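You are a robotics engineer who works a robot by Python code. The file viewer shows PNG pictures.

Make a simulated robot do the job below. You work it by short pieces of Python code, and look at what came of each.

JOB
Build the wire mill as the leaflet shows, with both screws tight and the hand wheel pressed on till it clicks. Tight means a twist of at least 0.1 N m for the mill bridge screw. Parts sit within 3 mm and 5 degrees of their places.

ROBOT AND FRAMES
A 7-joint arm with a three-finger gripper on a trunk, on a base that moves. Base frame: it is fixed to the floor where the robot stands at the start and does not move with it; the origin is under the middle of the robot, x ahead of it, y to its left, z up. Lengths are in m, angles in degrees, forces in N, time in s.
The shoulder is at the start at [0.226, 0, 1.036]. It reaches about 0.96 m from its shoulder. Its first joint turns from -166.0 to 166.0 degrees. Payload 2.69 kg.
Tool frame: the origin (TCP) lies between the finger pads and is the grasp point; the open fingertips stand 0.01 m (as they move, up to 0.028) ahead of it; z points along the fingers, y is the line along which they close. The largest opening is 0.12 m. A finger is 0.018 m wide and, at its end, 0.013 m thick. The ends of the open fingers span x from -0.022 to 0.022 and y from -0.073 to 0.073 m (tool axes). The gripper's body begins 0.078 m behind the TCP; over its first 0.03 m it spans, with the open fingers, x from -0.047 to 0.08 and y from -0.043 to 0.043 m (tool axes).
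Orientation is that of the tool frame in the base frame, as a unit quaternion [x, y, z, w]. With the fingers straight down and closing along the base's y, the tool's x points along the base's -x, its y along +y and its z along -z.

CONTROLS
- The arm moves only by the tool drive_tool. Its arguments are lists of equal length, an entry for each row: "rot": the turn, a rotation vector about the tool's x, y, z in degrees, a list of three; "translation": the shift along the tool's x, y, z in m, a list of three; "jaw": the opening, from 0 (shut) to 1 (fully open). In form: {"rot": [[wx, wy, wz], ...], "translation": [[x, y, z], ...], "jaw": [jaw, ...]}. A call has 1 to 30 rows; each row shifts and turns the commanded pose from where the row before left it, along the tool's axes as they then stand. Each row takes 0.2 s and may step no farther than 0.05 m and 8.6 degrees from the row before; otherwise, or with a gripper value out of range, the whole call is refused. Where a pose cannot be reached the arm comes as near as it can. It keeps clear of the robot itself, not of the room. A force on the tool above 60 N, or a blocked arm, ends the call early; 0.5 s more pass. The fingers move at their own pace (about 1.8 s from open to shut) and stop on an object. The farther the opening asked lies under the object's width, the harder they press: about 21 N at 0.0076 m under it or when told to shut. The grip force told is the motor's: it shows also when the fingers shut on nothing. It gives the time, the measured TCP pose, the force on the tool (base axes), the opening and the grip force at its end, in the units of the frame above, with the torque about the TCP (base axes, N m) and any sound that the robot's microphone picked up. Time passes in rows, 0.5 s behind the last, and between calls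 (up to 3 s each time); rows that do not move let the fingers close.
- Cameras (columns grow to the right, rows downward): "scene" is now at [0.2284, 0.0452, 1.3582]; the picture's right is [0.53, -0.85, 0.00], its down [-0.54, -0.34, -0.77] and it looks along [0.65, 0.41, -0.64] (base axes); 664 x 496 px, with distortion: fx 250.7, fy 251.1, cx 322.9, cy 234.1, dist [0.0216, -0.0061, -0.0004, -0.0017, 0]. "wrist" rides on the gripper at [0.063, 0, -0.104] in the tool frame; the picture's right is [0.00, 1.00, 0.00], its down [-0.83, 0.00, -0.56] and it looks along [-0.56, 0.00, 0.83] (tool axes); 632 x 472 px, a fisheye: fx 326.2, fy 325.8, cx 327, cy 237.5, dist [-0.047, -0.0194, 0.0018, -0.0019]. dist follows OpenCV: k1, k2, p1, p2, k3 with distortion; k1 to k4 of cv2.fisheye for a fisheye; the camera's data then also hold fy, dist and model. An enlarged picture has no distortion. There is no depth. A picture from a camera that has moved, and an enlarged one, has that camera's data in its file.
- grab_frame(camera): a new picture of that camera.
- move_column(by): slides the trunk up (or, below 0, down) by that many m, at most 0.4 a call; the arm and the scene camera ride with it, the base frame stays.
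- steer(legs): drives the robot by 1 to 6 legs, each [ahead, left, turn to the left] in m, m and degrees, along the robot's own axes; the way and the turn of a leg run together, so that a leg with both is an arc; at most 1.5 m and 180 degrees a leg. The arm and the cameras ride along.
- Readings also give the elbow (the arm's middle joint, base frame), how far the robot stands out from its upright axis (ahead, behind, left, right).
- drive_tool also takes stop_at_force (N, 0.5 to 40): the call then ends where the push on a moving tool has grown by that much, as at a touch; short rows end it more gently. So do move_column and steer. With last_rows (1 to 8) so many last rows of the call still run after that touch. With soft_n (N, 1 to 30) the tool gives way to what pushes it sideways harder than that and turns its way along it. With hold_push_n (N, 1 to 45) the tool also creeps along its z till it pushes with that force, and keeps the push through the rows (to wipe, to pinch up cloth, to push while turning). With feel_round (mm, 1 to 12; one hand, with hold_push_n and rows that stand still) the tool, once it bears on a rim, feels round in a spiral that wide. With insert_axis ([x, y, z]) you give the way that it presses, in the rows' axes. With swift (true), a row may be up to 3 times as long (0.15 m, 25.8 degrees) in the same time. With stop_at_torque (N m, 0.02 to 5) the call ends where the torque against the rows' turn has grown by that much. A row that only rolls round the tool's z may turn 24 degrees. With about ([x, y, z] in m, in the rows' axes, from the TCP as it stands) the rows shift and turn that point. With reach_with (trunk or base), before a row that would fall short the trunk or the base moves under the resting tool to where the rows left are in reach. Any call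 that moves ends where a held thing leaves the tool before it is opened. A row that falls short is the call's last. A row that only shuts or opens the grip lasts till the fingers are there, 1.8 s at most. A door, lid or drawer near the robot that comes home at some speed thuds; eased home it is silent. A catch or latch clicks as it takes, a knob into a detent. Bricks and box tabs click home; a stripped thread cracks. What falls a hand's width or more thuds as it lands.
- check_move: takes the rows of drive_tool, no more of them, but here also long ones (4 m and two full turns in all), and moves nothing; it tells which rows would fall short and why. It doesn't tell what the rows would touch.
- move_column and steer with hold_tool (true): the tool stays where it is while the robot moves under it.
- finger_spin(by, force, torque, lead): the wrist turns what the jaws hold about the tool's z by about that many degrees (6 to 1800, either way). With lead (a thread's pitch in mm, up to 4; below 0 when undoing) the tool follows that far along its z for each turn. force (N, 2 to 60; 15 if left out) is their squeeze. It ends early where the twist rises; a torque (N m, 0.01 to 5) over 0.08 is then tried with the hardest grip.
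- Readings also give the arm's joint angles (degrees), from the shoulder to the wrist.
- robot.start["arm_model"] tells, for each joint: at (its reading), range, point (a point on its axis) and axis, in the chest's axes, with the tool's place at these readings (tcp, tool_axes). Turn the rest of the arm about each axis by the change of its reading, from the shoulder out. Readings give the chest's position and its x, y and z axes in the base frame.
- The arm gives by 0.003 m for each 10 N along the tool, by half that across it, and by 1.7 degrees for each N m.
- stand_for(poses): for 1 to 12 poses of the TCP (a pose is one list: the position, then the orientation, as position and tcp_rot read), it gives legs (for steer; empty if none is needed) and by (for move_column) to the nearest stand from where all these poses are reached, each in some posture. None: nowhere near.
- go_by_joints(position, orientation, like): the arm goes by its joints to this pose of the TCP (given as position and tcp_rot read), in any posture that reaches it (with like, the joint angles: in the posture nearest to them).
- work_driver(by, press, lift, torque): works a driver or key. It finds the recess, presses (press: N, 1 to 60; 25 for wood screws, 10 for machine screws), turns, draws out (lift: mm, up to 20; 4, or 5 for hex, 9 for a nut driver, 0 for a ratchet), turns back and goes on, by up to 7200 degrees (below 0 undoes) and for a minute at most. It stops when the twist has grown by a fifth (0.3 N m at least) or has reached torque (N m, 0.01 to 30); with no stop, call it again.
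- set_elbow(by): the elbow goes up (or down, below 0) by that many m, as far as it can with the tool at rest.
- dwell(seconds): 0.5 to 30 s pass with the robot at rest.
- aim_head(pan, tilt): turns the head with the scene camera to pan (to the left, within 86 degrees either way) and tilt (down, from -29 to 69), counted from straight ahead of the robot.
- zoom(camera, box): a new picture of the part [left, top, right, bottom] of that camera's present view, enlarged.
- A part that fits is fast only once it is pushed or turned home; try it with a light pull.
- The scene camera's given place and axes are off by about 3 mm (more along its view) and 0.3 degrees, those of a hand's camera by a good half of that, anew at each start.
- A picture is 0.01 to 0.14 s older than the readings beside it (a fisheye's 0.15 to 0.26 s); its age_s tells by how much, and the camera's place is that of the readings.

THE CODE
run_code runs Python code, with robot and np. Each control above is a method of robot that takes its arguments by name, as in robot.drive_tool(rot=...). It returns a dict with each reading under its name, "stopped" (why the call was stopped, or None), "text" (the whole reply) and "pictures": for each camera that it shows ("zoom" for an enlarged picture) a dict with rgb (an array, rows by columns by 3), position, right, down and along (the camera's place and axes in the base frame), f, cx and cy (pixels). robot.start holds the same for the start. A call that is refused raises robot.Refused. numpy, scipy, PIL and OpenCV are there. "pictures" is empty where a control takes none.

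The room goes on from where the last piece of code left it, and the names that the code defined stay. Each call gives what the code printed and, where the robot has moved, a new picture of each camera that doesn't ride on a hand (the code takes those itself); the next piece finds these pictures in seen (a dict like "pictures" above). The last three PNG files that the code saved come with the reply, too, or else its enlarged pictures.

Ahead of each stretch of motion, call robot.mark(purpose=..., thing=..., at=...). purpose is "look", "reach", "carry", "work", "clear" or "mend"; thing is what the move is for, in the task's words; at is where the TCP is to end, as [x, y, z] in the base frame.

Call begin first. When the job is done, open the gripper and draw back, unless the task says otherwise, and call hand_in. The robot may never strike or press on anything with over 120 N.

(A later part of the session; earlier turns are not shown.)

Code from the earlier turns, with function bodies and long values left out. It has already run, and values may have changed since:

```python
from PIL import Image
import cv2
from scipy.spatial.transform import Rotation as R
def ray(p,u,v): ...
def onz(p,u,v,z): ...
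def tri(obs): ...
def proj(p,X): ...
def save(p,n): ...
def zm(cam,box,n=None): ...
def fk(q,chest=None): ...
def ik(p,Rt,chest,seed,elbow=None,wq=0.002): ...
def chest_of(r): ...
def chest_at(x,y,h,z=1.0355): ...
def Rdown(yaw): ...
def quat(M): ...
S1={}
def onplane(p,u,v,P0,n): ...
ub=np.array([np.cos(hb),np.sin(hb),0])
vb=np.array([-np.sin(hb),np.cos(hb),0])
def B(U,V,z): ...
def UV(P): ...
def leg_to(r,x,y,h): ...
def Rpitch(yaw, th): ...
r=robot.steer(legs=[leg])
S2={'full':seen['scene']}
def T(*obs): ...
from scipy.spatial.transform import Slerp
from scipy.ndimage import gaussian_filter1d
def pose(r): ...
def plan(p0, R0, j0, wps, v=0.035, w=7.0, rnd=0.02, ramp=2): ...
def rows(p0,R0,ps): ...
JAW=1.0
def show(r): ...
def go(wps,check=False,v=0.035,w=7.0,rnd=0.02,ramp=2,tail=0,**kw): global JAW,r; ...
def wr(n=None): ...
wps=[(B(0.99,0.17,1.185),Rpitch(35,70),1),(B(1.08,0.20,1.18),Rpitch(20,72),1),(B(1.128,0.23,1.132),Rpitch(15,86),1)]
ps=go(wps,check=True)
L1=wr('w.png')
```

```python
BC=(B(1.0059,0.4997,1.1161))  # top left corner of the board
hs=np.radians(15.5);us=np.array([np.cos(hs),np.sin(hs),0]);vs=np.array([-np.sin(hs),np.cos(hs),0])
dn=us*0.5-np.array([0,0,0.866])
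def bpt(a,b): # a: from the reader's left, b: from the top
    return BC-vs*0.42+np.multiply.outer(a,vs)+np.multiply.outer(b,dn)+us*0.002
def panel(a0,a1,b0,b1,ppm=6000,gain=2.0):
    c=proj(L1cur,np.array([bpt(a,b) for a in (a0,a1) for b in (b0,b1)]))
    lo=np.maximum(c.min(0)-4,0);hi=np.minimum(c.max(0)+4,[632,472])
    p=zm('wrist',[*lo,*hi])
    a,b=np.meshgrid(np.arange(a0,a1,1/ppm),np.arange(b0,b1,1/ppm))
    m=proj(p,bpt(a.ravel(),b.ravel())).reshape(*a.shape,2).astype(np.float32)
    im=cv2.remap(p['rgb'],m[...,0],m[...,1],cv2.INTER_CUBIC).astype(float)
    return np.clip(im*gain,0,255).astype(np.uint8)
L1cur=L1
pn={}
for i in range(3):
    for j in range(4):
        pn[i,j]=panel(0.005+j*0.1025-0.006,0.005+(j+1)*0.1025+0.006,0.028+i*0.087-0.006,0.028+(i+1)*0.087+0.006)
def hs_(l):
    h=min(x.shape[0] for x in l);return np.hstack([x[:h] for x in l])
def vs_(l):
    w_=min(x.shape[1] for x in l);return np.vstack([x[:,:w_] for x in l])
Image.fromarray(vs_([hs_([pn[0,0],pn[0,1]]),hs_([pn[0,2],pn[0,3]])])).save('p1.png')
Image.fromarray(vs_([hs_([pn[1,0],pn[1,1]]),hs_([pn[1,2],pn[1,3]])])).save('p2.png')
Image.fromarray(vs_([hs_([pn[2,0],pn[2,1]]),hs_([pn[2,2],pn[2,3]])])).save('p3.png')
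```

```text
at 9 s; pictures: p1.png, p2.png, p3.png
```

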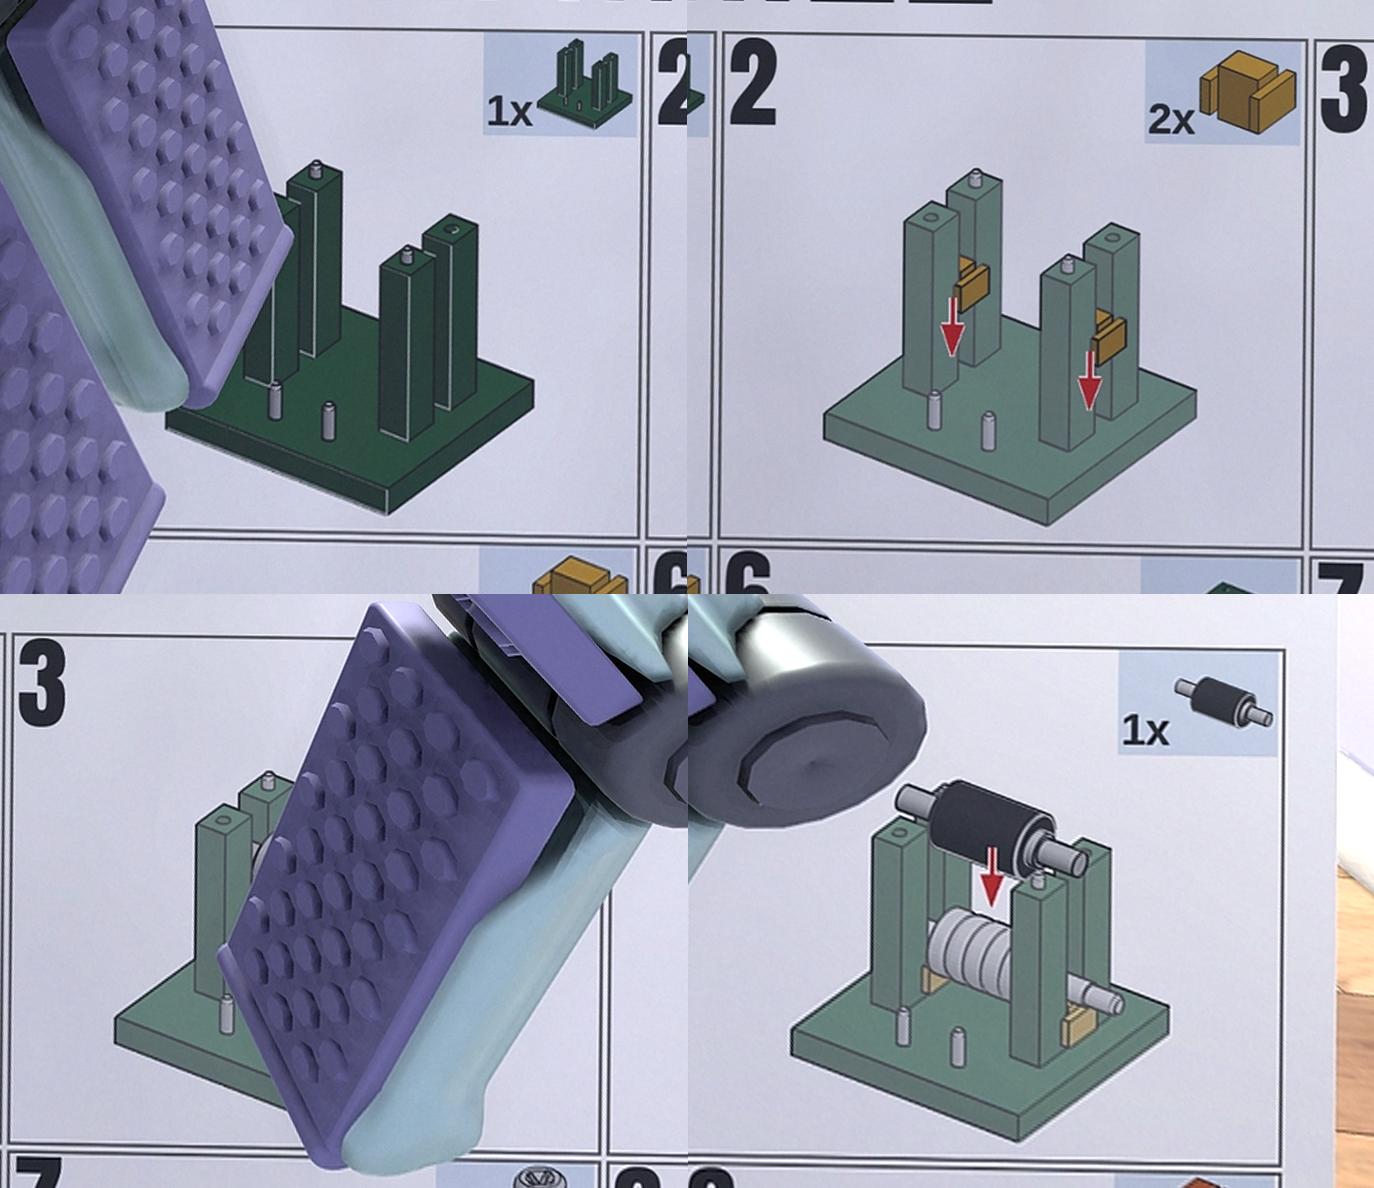

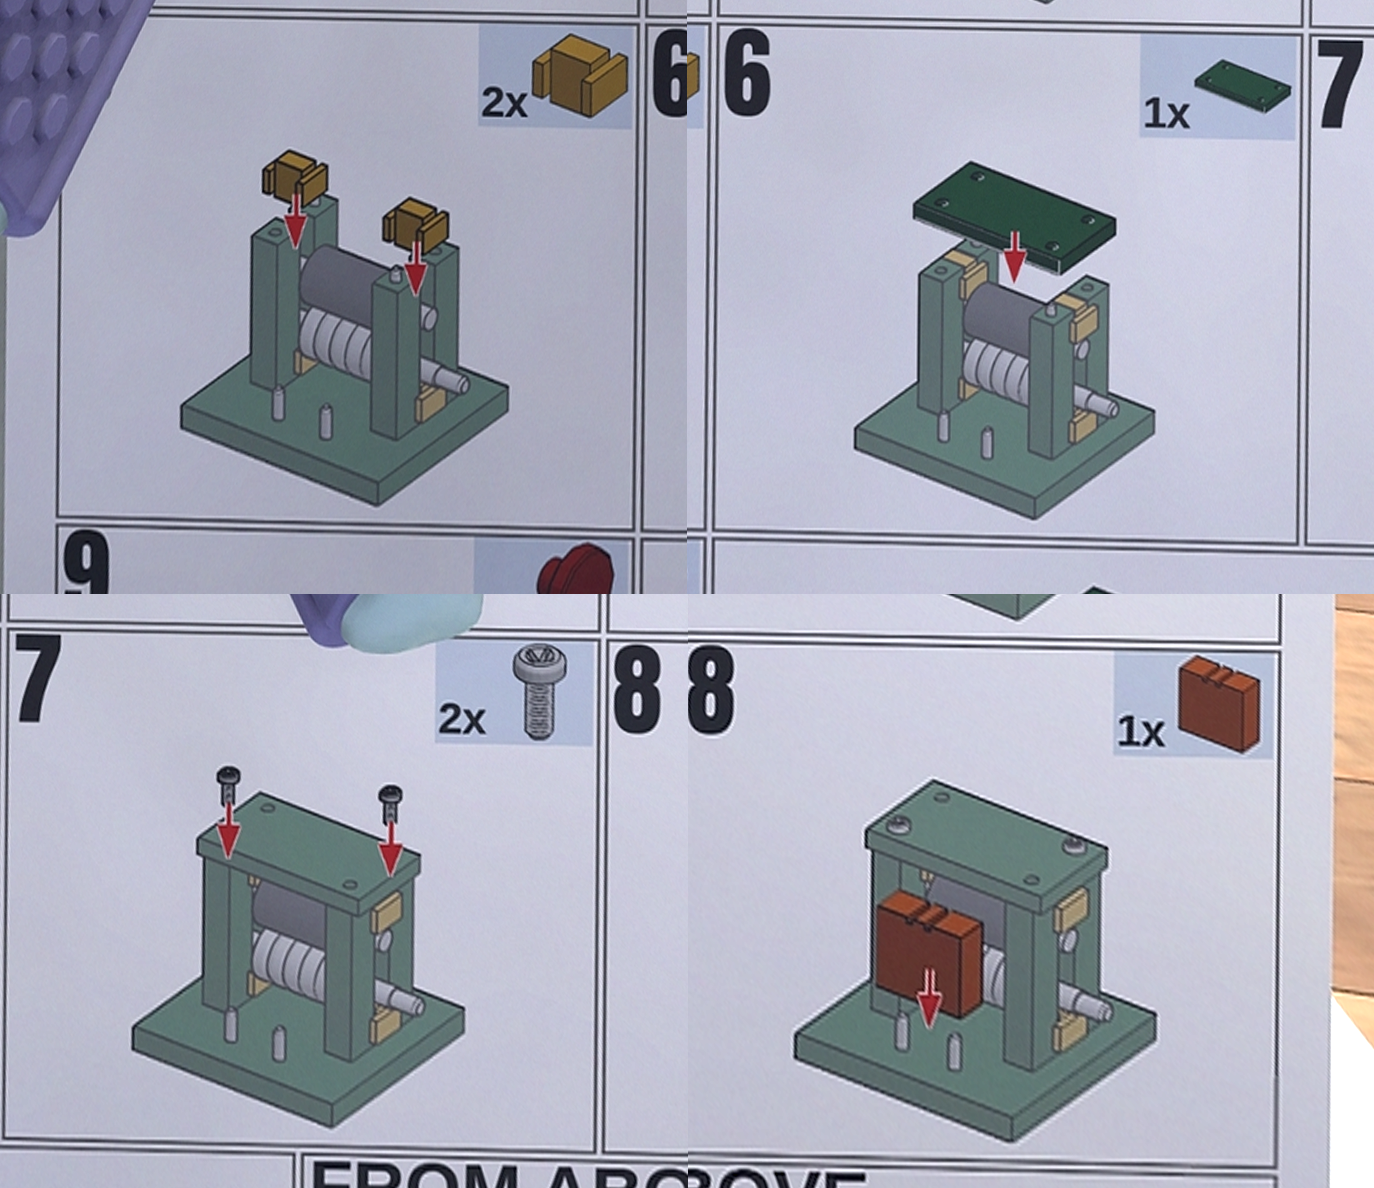

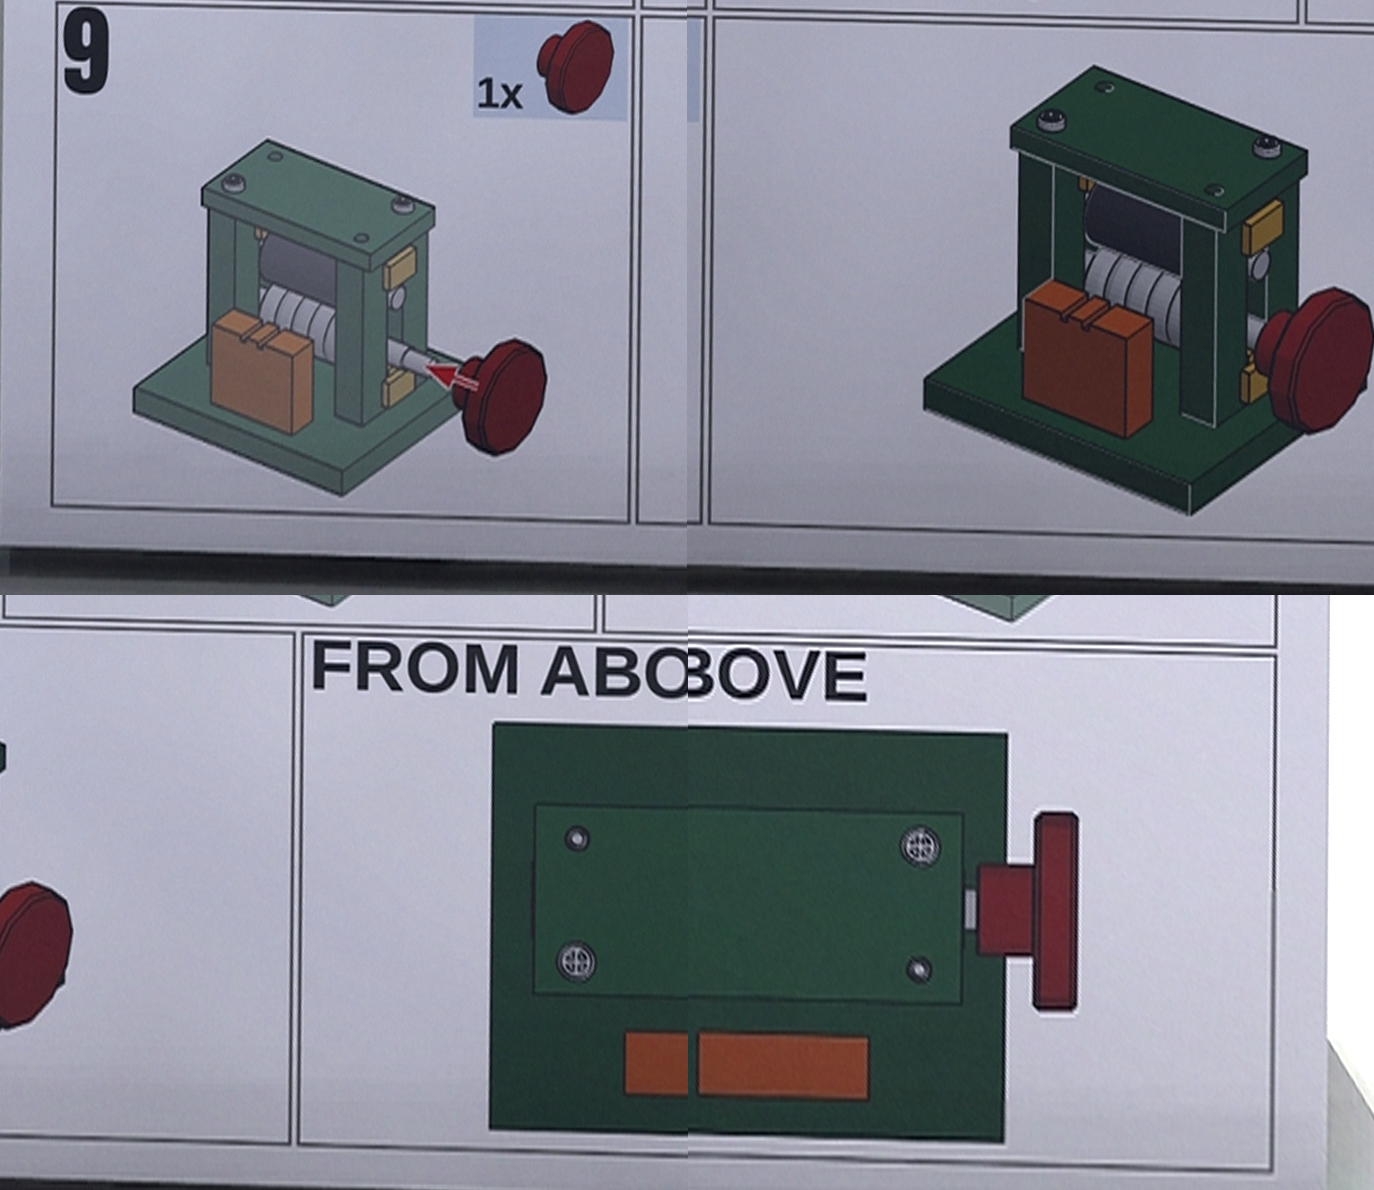

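```python
i2=panel(0.175,0.21,0.027,0.05,ppm=18000);i5=panel(0.0725,0.1075,0.114,0.137,ppm=18000)
Image.fromarray(hs_([i2,i5])).save('p1.png')
Image.fromarray(hs_([panel(0.125,0.195,0.045,0.112,ppm=11000),panel(0.02,0.09,0.13,0.197,ppm=11000)])).save('p2.png')
k4=zm('wrist',[140,0,240,75]);
Image.fromarray(np.clip(k4['rgb'][::-1,::-1]*1.6,0,255).astype(np.uint8)).save('p3.png')
print(k4['rgb'].shape)
print(UV(onz(L1,631-443,471-434,0.865)))
```

```text
(632, 632, 3)
[1.2258 0.406  0.865 ]
at 9 s; pictures: p1.png, p2.png, p3.png
```

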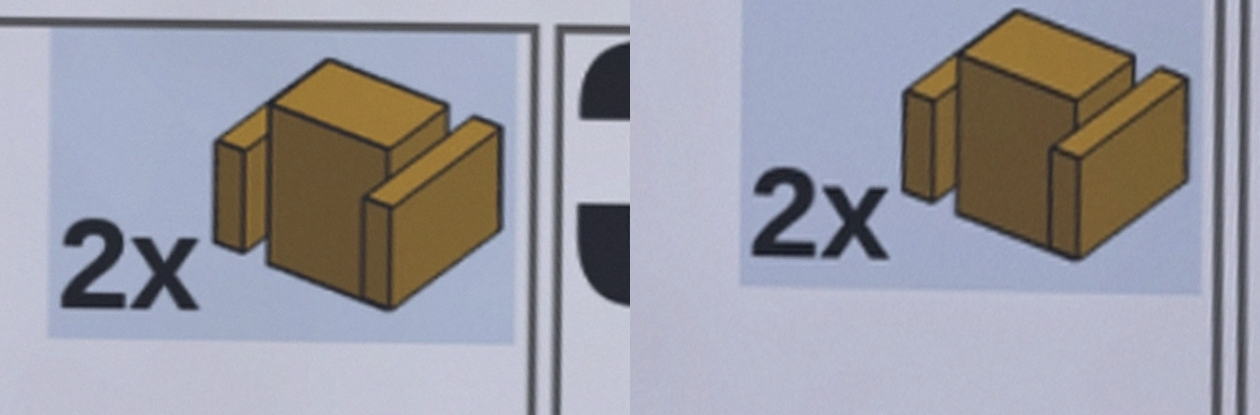

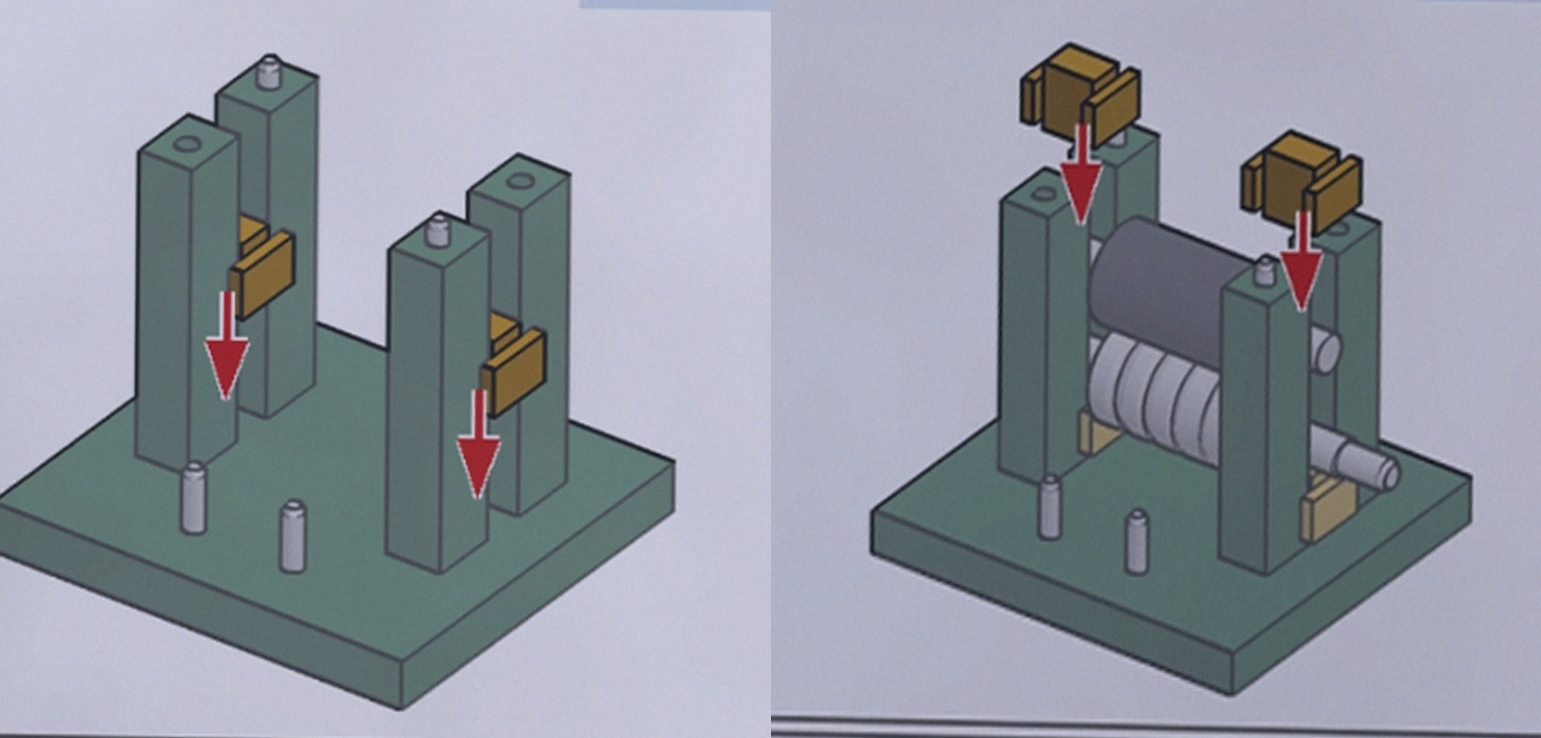

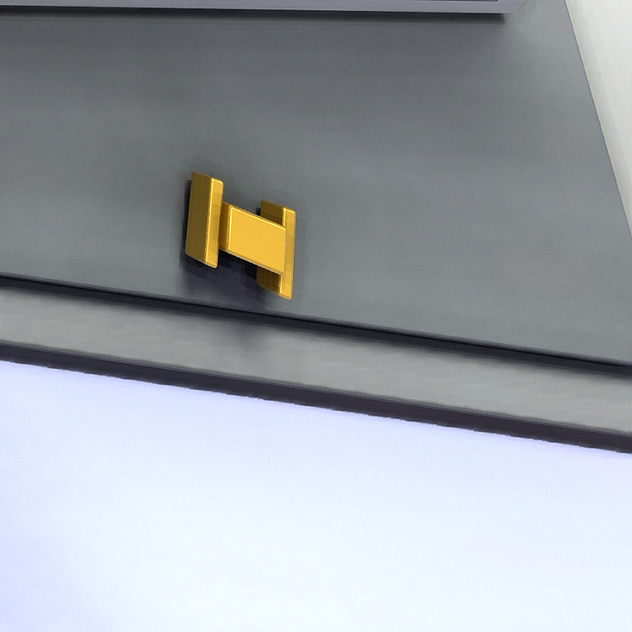

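```python
g=zm('scene',[425,0,605,190],'p1.png');G1=g;rG1=r
from PIL import ImageDraw
def overlay(p,segs,n=None,gain=1.0,col=(255,0,0),scale=1):
    im=Image.fromarray(np.clip(p['rgb']*float(gain),0,255).astype(np.uint8))
    if scale!=1: im=im.resize((im.width*scale,im.height*scale),Image.LANCZOS)
    d=ImageDraw.Draw(im)
    for s in segs:
        uv=(proj(p,np.array(s))+0.5)*scale-0.5
        if len(uv)==1: d.ellipse([uv[0,0]-2,uv[0,1]-2,uv[0,0]+2,uv[0,1]+2],outline=col)
        else: d.line([tuple(x) for x in uv],fill=col)
    if n: im.save(n)
    return im
def boxsegs(c,Rm,lo,hi):
    s=[]
    for k in range(3):
        i,j=(k+1)%3,(k+2)%3
        for a in (lo[i],hi[i]):
            for b in (lo[j],hi[j]):
                e=np.zeros((2,3));e[:,i]=a;e[:,j]=b;e[:,k]=lo[k],hi[k];s.append(c+e@Rm.T)
    return s
p,Rm=pose(r)
overlay(g,boxsegs(p,Rm,[-.047,-.043,-.108],[.08,.043,-.078])+[[p],[p+Rm@[.063,0,-.104]],[p+Rm@[0,0,-.235]]],'p1.png',1.3,scale=2)
p=np.array([0.8579,0.2789,1.1389]);Rm=R.from_quat([0.82,0.572,0,-0.002]).as_matrix()
im=overlay(S2['full'],boxsegs(p,Rm,[-.047,-.043,-.108],[.08,.043,-.078])+[[p],[p+Rm@[.063,0,-.104]],[p+Rm@[0,0,-.235]]],None,1.3,scale=4)
im.crop((470*4,0,664*4,270*4)).save('p2.png')
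for uv in [(211,178),(222,181),(217,267),(205,264),(284,207),(296,210),(291,300),(280,297)]:
    print(UV(onz(k4,631-uv[0],631-uv[1],0.869)))
for uv in [(231,205),(285,227),(282,274),(228,251)]:
    print('core',UV(onz(k4,631-uv[0],631-uv[1],0.872)))
for uv in [(0,362),(631,452),(0,345),(631,432)]: print('wall',UV(onz(k4,631-uv[0],631-uv[1],0.85)))
for uv in [(100,12),(503,14)]: print('board',UV(onz(k4,631-uv[0],631-uv[1],0.854)))
```

```text
[1.2126 0.3952 0.869 ]
[1.213  0.3984 0.869 ]
[1.2338 0.3937 0.869 ]
[1.2334 0.3903 0.869 ]
[1.2174 0.4158 0.869 ]
[1.2178 0.4193 0.869 ]
[1.2391 0.4138 0.869 ]
[1.2388 0.4107 0.869 ]
core [1.2183 0.3988 0.872 ]
core [1.2219 0.4138 0.872 ]
core [1.233  0.4109 0.872 ]
core [1.2293 0.3962 0.872 ]
wall [1.2653 0.3345 0.85  ]
wall [1.2662 0.5131 0.85  ]
wall [1.2615 0.3347 0.85  ]
wall [1.2618 0.5146 0.85  ]
board [1.1714 0.3714 0.854 ]
board [1.158  0.5065 0.854 ]
at 9 s; pictures: p1.png, p2.png
```

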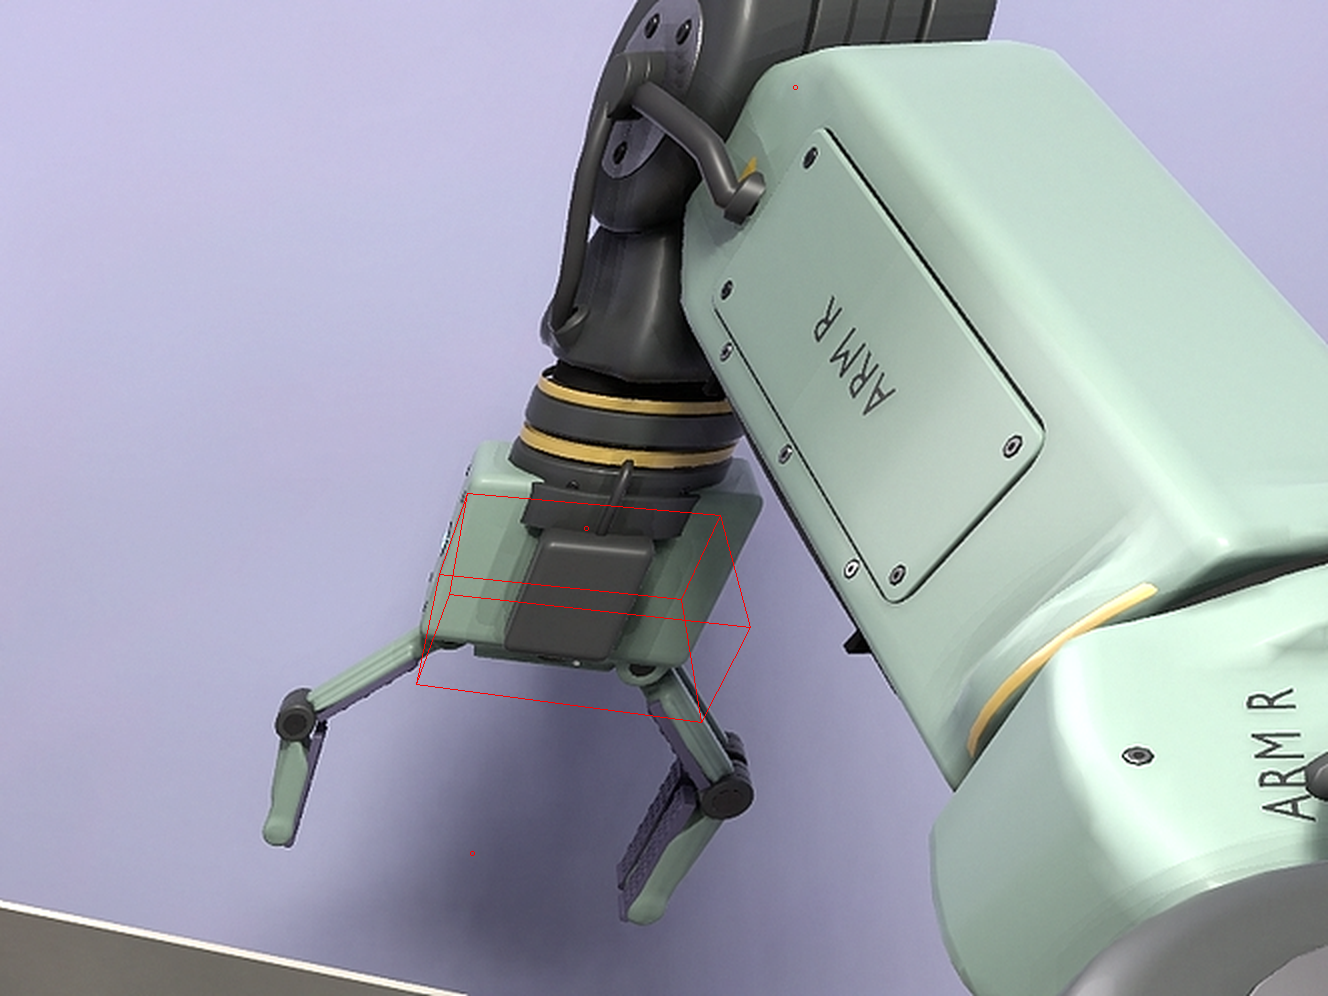

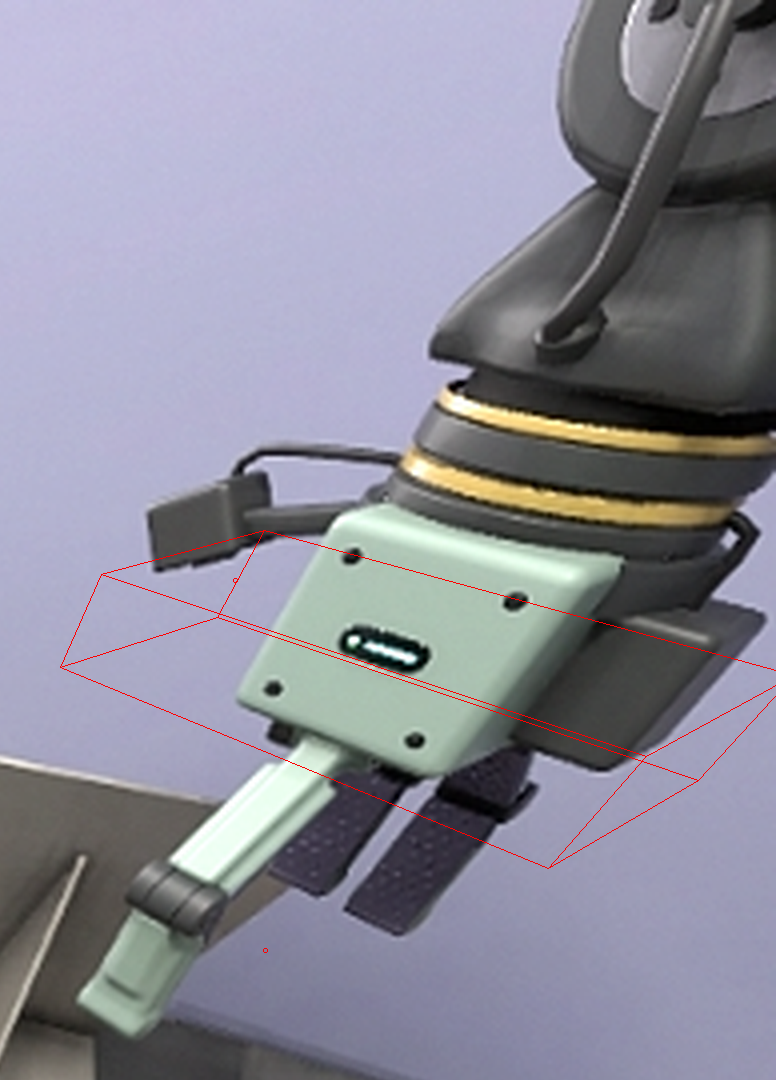

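```python
def look(cam,P,half,n=None,gain=1.0,full=None):
    full=full or robot.grab_frame(camera=cam)['pictures'][cam]
    c=proj(full,P)[0];W,H=(664,496) if cam=='scene' else (632,472)
    hy=half*H/W if cam=='scene' else half
    p=zm(cam,[max(c[0]-half,0),max(c[1]-hy,0),min(c[0]+half,W),min(c[1]+hy,H)])
    if n: Image.fromarray(np.clip(p['rgb']*float(gain),0,255).astype(np.uint8)).save(n)
    return p
def rect(p,Uc,Vc,z,hu,hv,n=None,ppm=12000,gain=1.0,grid=0.005,segs=()):
    # top view on the plane z: up = +U, left = +V
    nu,nv=int(2*hu*ppm),int(2*hv*ppm)
    vv,uu=np.meshgrid(Vc+hv-np.arange(nv)/ppm,Uc+hu-np.arange(nu)/ppm)
    X=np.outer(uu.ravel(),ub)+np.outer(vv.ravel(),vb)+[0,0,z]
    m=proj(p,X).reshape(nu,nv,2).astype(np.float32)
    im=Image.fromarray(np.clip(cv2.remap(p['rgb'],m[...,0],m[...,1],cv2.INTER_CUBIC)*float(gain),0,255).astype(np.uint8))
    d=ImageDraw.Draw(im)
    if grid:
        for U in np.arange(np.ceil((Uc-hu)/grid),(Uc+hu)/grid)*grid:
            y=(Uc+hu-U)*ppm;d.line([0,y,8,y],fill=(255,255,0));d.text((10,y-5),'%.0f'%(U*1000),fill=(255,255,0))
            for V in np.arange(np.ceil((Vc-hv)/grid),(Vc+hv)/grid)*grid:
                x=(Vc+hv-V)*ppm;d.line([x-2,y,x+2,y],fill=(0,255,255));d.line([x,y-2,x,y+2],fill=(0,255,255))
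        for V in np.arange(np.ceil((Vc-hv)/grid),(Vc+hv)/grid)*grid:
            x=(Vc+hv-V)*ppm;d.line([x,0,x,8],fill=(255,255,0));d.text((x-8,10),'%.0f'%(V*1000),fill=(255,255,0))
    for s in segs: d.line([((Vc+hv-q[1])*ppm,(Uc+hu-q[0])*ppm) for q in s],fill=(255,0,0))
    if n: im.save(n)
    return im
print(UV(onz(S2['full'],341,324,0.865)),UV(onz(S2['full'],364,339,0.865)),UV(onz(S2['full'],521,367,0.865)))
S2['k']=look('scene',B(0.765,0.34,0.862),56)
S2['p']=look('scene',B(0.80,0.205,0.925),56)
rect(S2['k'],0.765,0.34,0.871,0.03,0.055,'p1.png')
rect(S2['p'],0.804,0.206,0.955,0.035,0.055,'p2.png',gain=1.5)
```

```text
[0.7912 0.3618 0.865 ] [0.7868 0.3057 0.865 ] [0.8938 0.0342 0.865 ]
at 9 s; pictures: p1.png, p2.png
```

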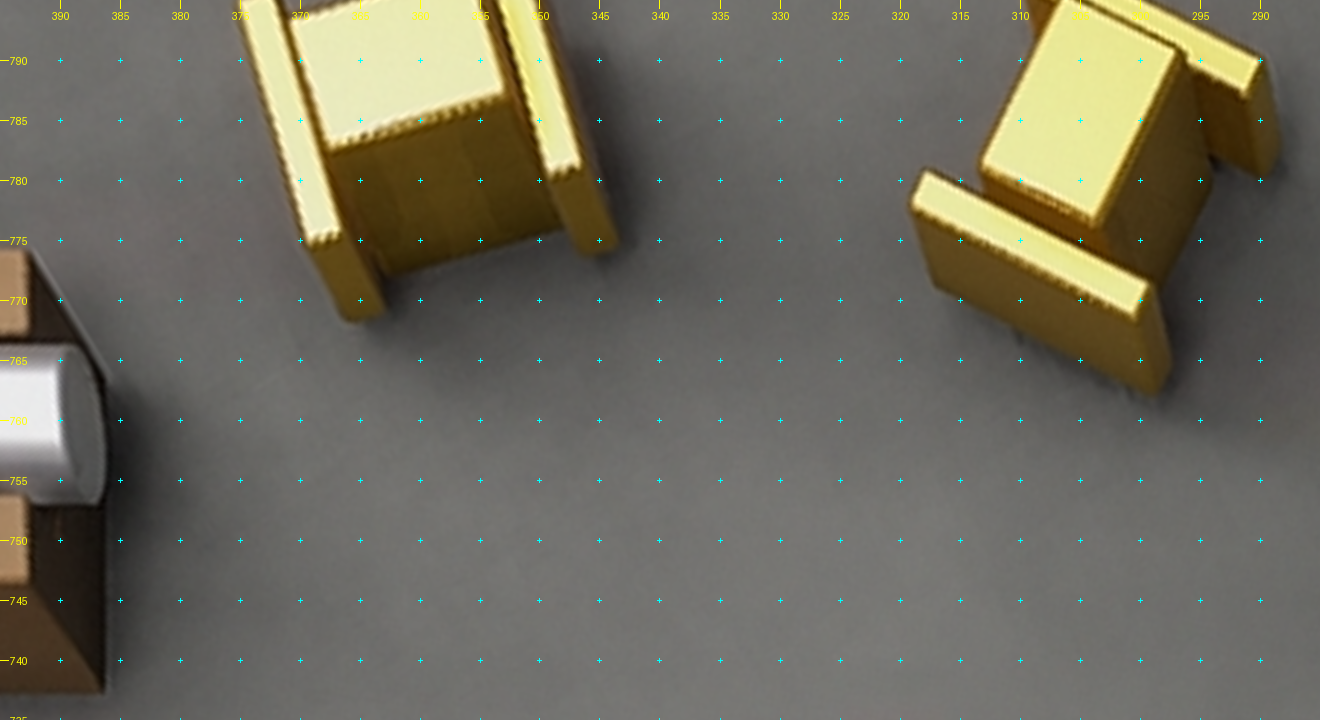

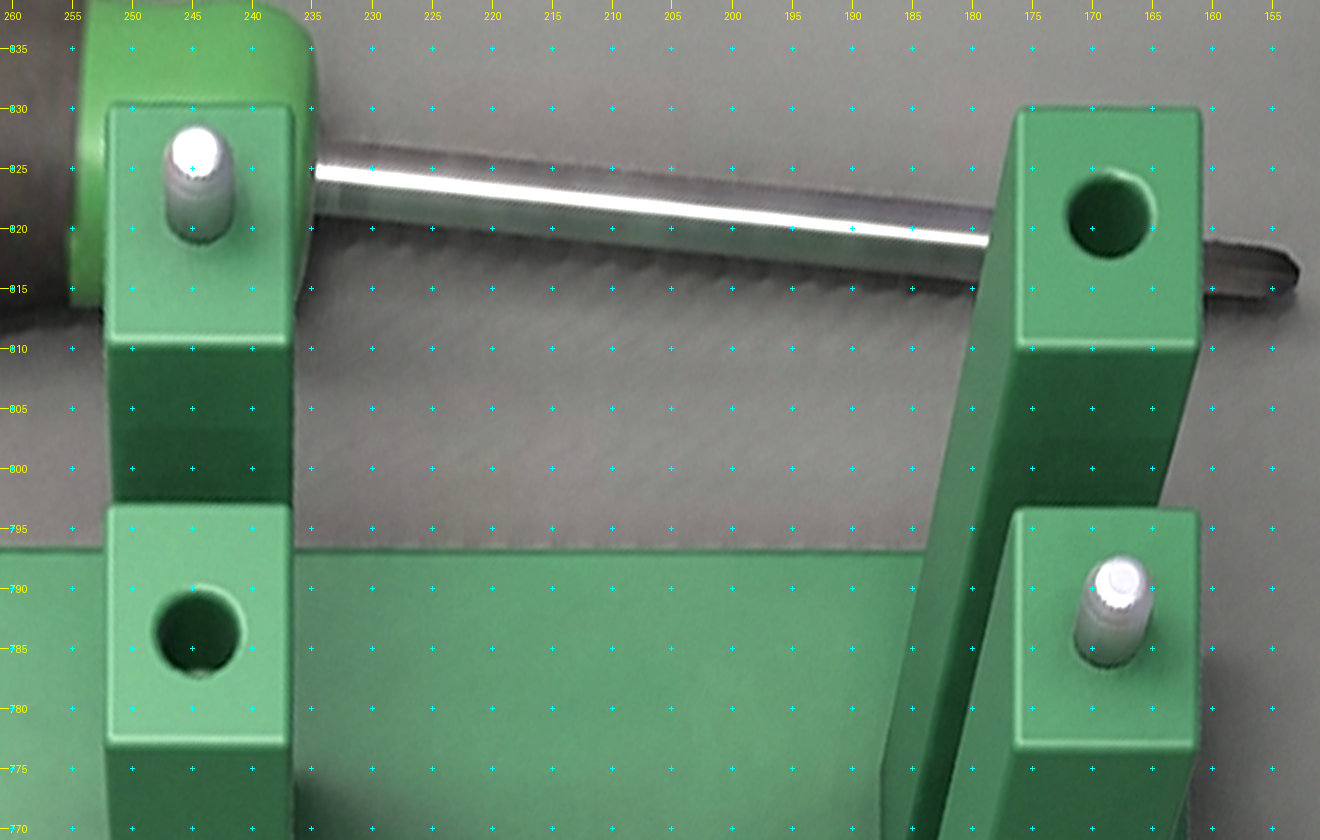

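```python
def Rb(yaw,th=90): return Rpitch(yaw+9.5,th)
kA=np.array([0.7885,0.362]);kB=np.array([0.7865,0.305])
wps=[(B(1.08,0.23,1.18),Rb(8,72),1),(B(0.97,0.235,1.18),Rb(6,72),1),(B(0.88,0.24,1.12),Rb(5,84),0.7),(B(0.82,0.25,1.04),Rb(5,90),0.36)]
robot.mark(purpose='reach',thing='first lower bearing block',at=B(*kA,0.885).tolist())
go(wps,check=True)
go(wps,tail=2)
W1=wr('p1.png');rW1=r
W1z=look('wrist',B(0.8035,0.2066,0.955),100,'p2.png',full=W1)
G2=look('scene',np.array(r['position'])+[0,0,0.02],80,'p3.png')
```

```text
14 every row is in reach
t 12.2 UVz [0.8181 0.2527 1.0404] yaw 4.75 z [-0.002 -0.002 -1.   ] F [0.1, 0.3, -0.4] T [-0.01, 0.0, 0.01] w 0.0431 0.0 q [61.5, 112.4, -57.2, 126.1, -52.2, 100.6, 70.0] elb [ 0.701 -0.079  1.189] stop None
    ['mean force: [-0.56, 0.77, -0.32]', "joints allow a turn about the tool's z of: [40.0, -250.0]"]
at 12 s; pictures: scene, p1.png, p2.png, p3.png
```

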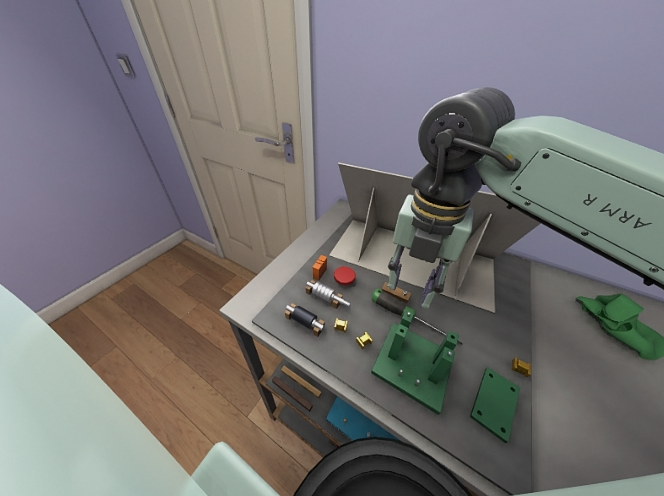

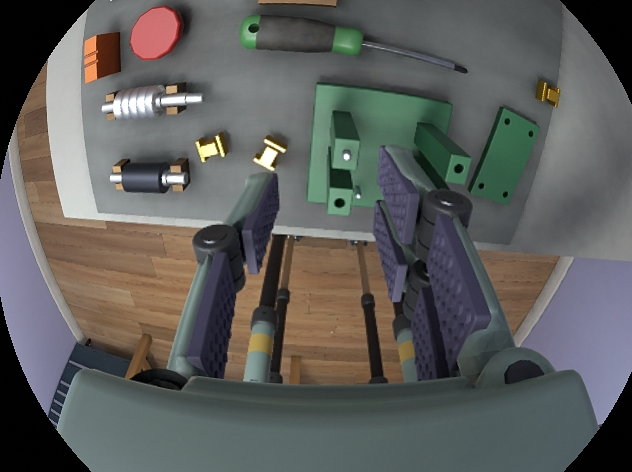

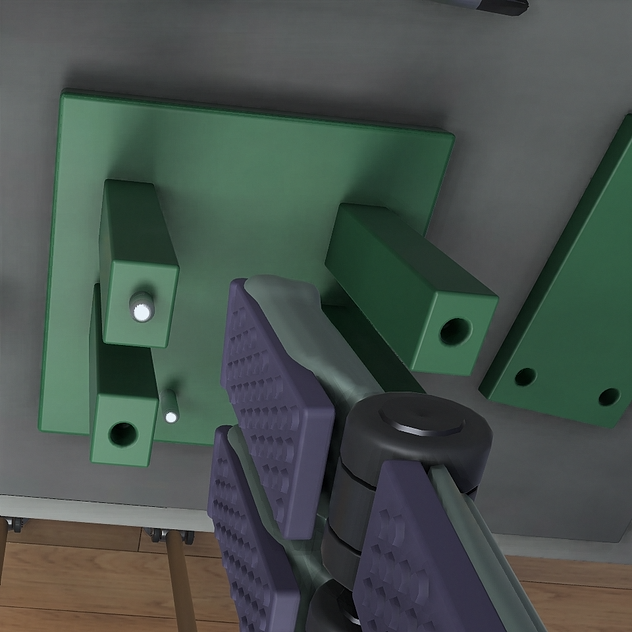

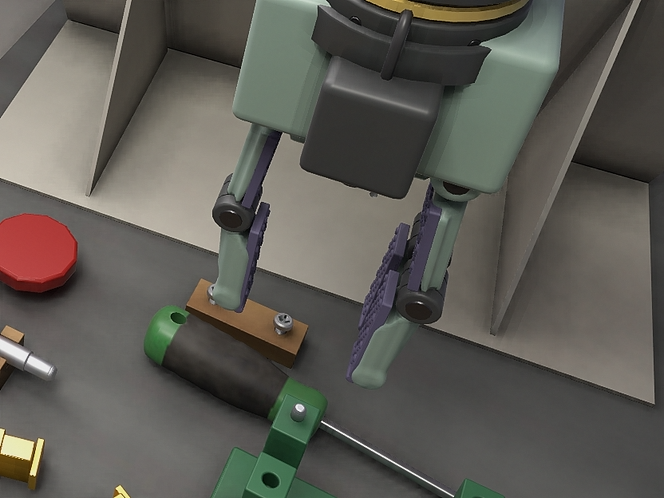

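```python
print(r['position'],r['tcp_rot'],r['robot x, y, heading'],r['chest position'])
p,Rm=pose(r)
for nm,pp in (('W1',W1),):
    print(Rm.T@(pp['position']-p),Rm.T@pp['right'],Rm.T@pp['down'],Rm.T@pp['along'])
print('hole NL',UV(onz(W1z,123,434,0.955)),T((S2['m'],186,139),(W1z,123,434)))
print('hole FR',UV(onz(W1z,456,331,0.955)),T((S2['m'],411,165),(W1z,456,331)))
print('pin FL',UV(onz(W1z,142,312,0.9615)),T((S2['m'],217,62),(W1z,142,312)))
W1k=look('wrist',B(0.787,0.335,0.865),55,None,full=W1)
rect(W1k,0.787,0.335,0.871,0.022,0.05,'p1.png')
W1f=zm('wrist',[200,120,440,330],'p2.png')
W1d=zm('wrist',[220,0,490,100]);W1r=zm('wrist',[450,60,580,220]);W1l=zm('wrist',[70,0,220,210])
```

```text
[0.7652, 0.3843, 1.0404] [0.992, 0.124, -0.001, 0.001] [0.255, 0.2402, 9.6] [0.3802, 0.2599, 1.0354]
[ 0.0612 -0.0002 -0.1044] [ 0.005   1.     -0.0018] [-0.8318  0.0032 -0.555 ] [-0.555   0.0043  0.8319]
hole NL [0.7804 0.2403 0.955 ] (array([0.7831, 0.2427, 0.9604]), [0.0019, 0.0019])
hole FR [0.8149 0.1639 0.955 ] (array([0.817 , 0.1687, 0.9618]), [0.0014, 0.0014])
pin FL [0.8153 0.24   0.9615] (array([0.8172, 0.2427, 0.9674]), [0.0021, 0.0021])
at 12 s; pictures: p1.png, p2.png
```

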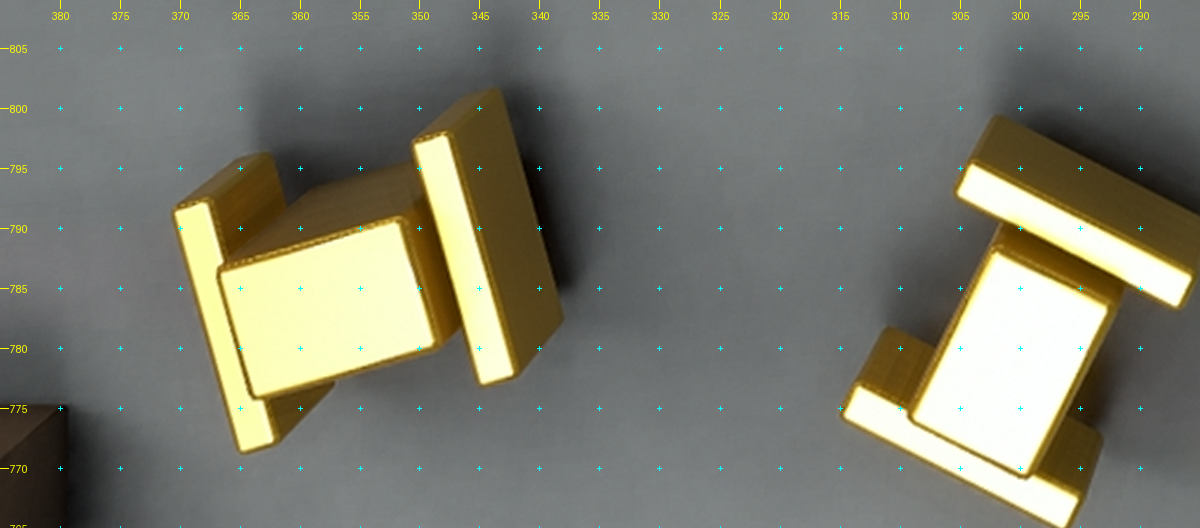

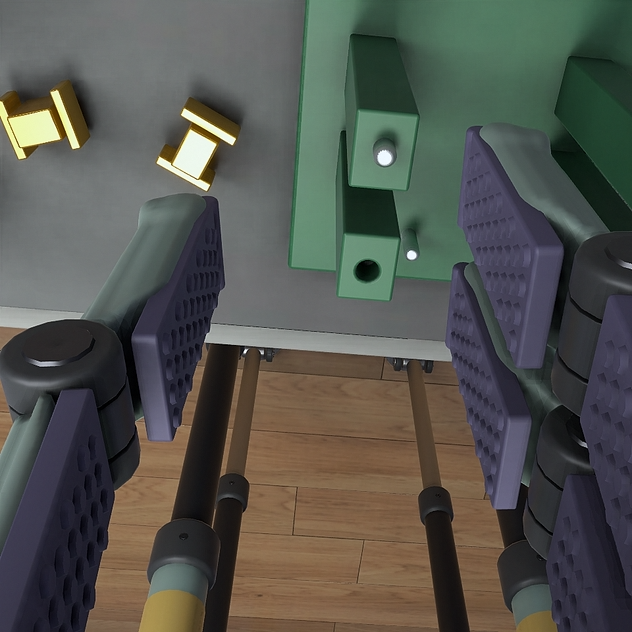

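```python
g=robot.grab_frame(camera='wrist');print(g.keys())
print(W1['position'],W1z['position'],W1k['position'],g['pictures']['wrist']['position'])
print(W1['along'],g['pictures']['wrist']['along'])
r2=robot.dwell(seconds=0.5);show(r2);print(r2['position'],r2['tcp_rot'],r2['chest position'])
g=robot.grab_frame(camera='wrist')['pictures']['wrist'];print(g['position'])
p,Rm=pose(r2);print(Rm.T@(g['position']-p))
a,b,_=fk(np.array(r2['joint angles']),chest_of(r2));print(UV(a))
for k in ('full','m','p'): print(S2[k]['position'],S2[k]['along'])
print(G2['position'],G2['along'],seen['scene']['position'],seen['scene']['along'])
a=look('scene',B(0.80,0.205,0.925),56)
print([k for k in r.keys()], r['pictures'].keys())
rect(a,0.804,0.206,0.955,0.035,0.055,'p2.png',gain=1.5)
a=look('wrist',B(0.8035,0.2066,0.955),90)
rect(a,0.804,0.206,0.955,0.035,0.055,'p1.png',gain=1.5)
```

```text
dict_keys(['stopped', 'text', 'taken', 'pictures'])
[0.8246 0.3998 1.1447] [0.8246 0.3998 1.1447] [0.8246 0.3998 1.1447] [0.8246 0.3998 1.1447]
[-0.5383 -0.1426 -0.8306] [-0.5383 -0.1426 -0.8306]
t 12.7 UVz [0.8182 0.2527 1.0405] yaw 4.75 z [-0.002 -0.002 -1.   ] F [-0.2, -0.1, -0.4] T [0.0, 0.01, 0.03] w 0.0431 0.0 q [61.5, 112.4, -57.2, 126.0, -52.2, 100.6, 70.0] elb [ 0.701 -0.079  1.189] stop None
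    ['mean force: [0.19, 0.35, -0.07]']
[0.7653, 0.3843, 1.0405] [0.992, 0.124, -0.001, 0.001] [0.3803, 0.2599, 1.0354]
[0.8247 0.3998 1.1448]
[ 0.0612 -0.0002 -0.1044]
[0.8181 0.2518 1.0413]
[0.4742 0.3216 1.3583] [ 0.5779  0.5112 -0.6362]
[0.4742 0.3216 1.3583] [ 0.5779  0.5112 -0.6362]
[0.4742 0.3215 1.358 ] [ 0.5781  0.5114 -0.6358]
[0.4743 0.3218 1.3576] [ 0.578   0.5113 -0.636 ] [0.4743 0.3218 1.3576] [ 0.578   0.5113 -0.636 ]
['stopped', 'text', 'time_s', 'position', 'tcp_rot', 'contact_force', 'mean force', 'torque', 'grip_width', 'grasp_force', 'joint angles', 'elbow', "joints allow a turn about the tool's z of", 'trunk travel left (down, up)', 'robot x, y, heading', 'stands out', 'chest position', 'chest axes', 'head pan, tilt', 'pictures'] dict_keys([])
at 13 s; pictures: scene, p2.png, p1.png
```

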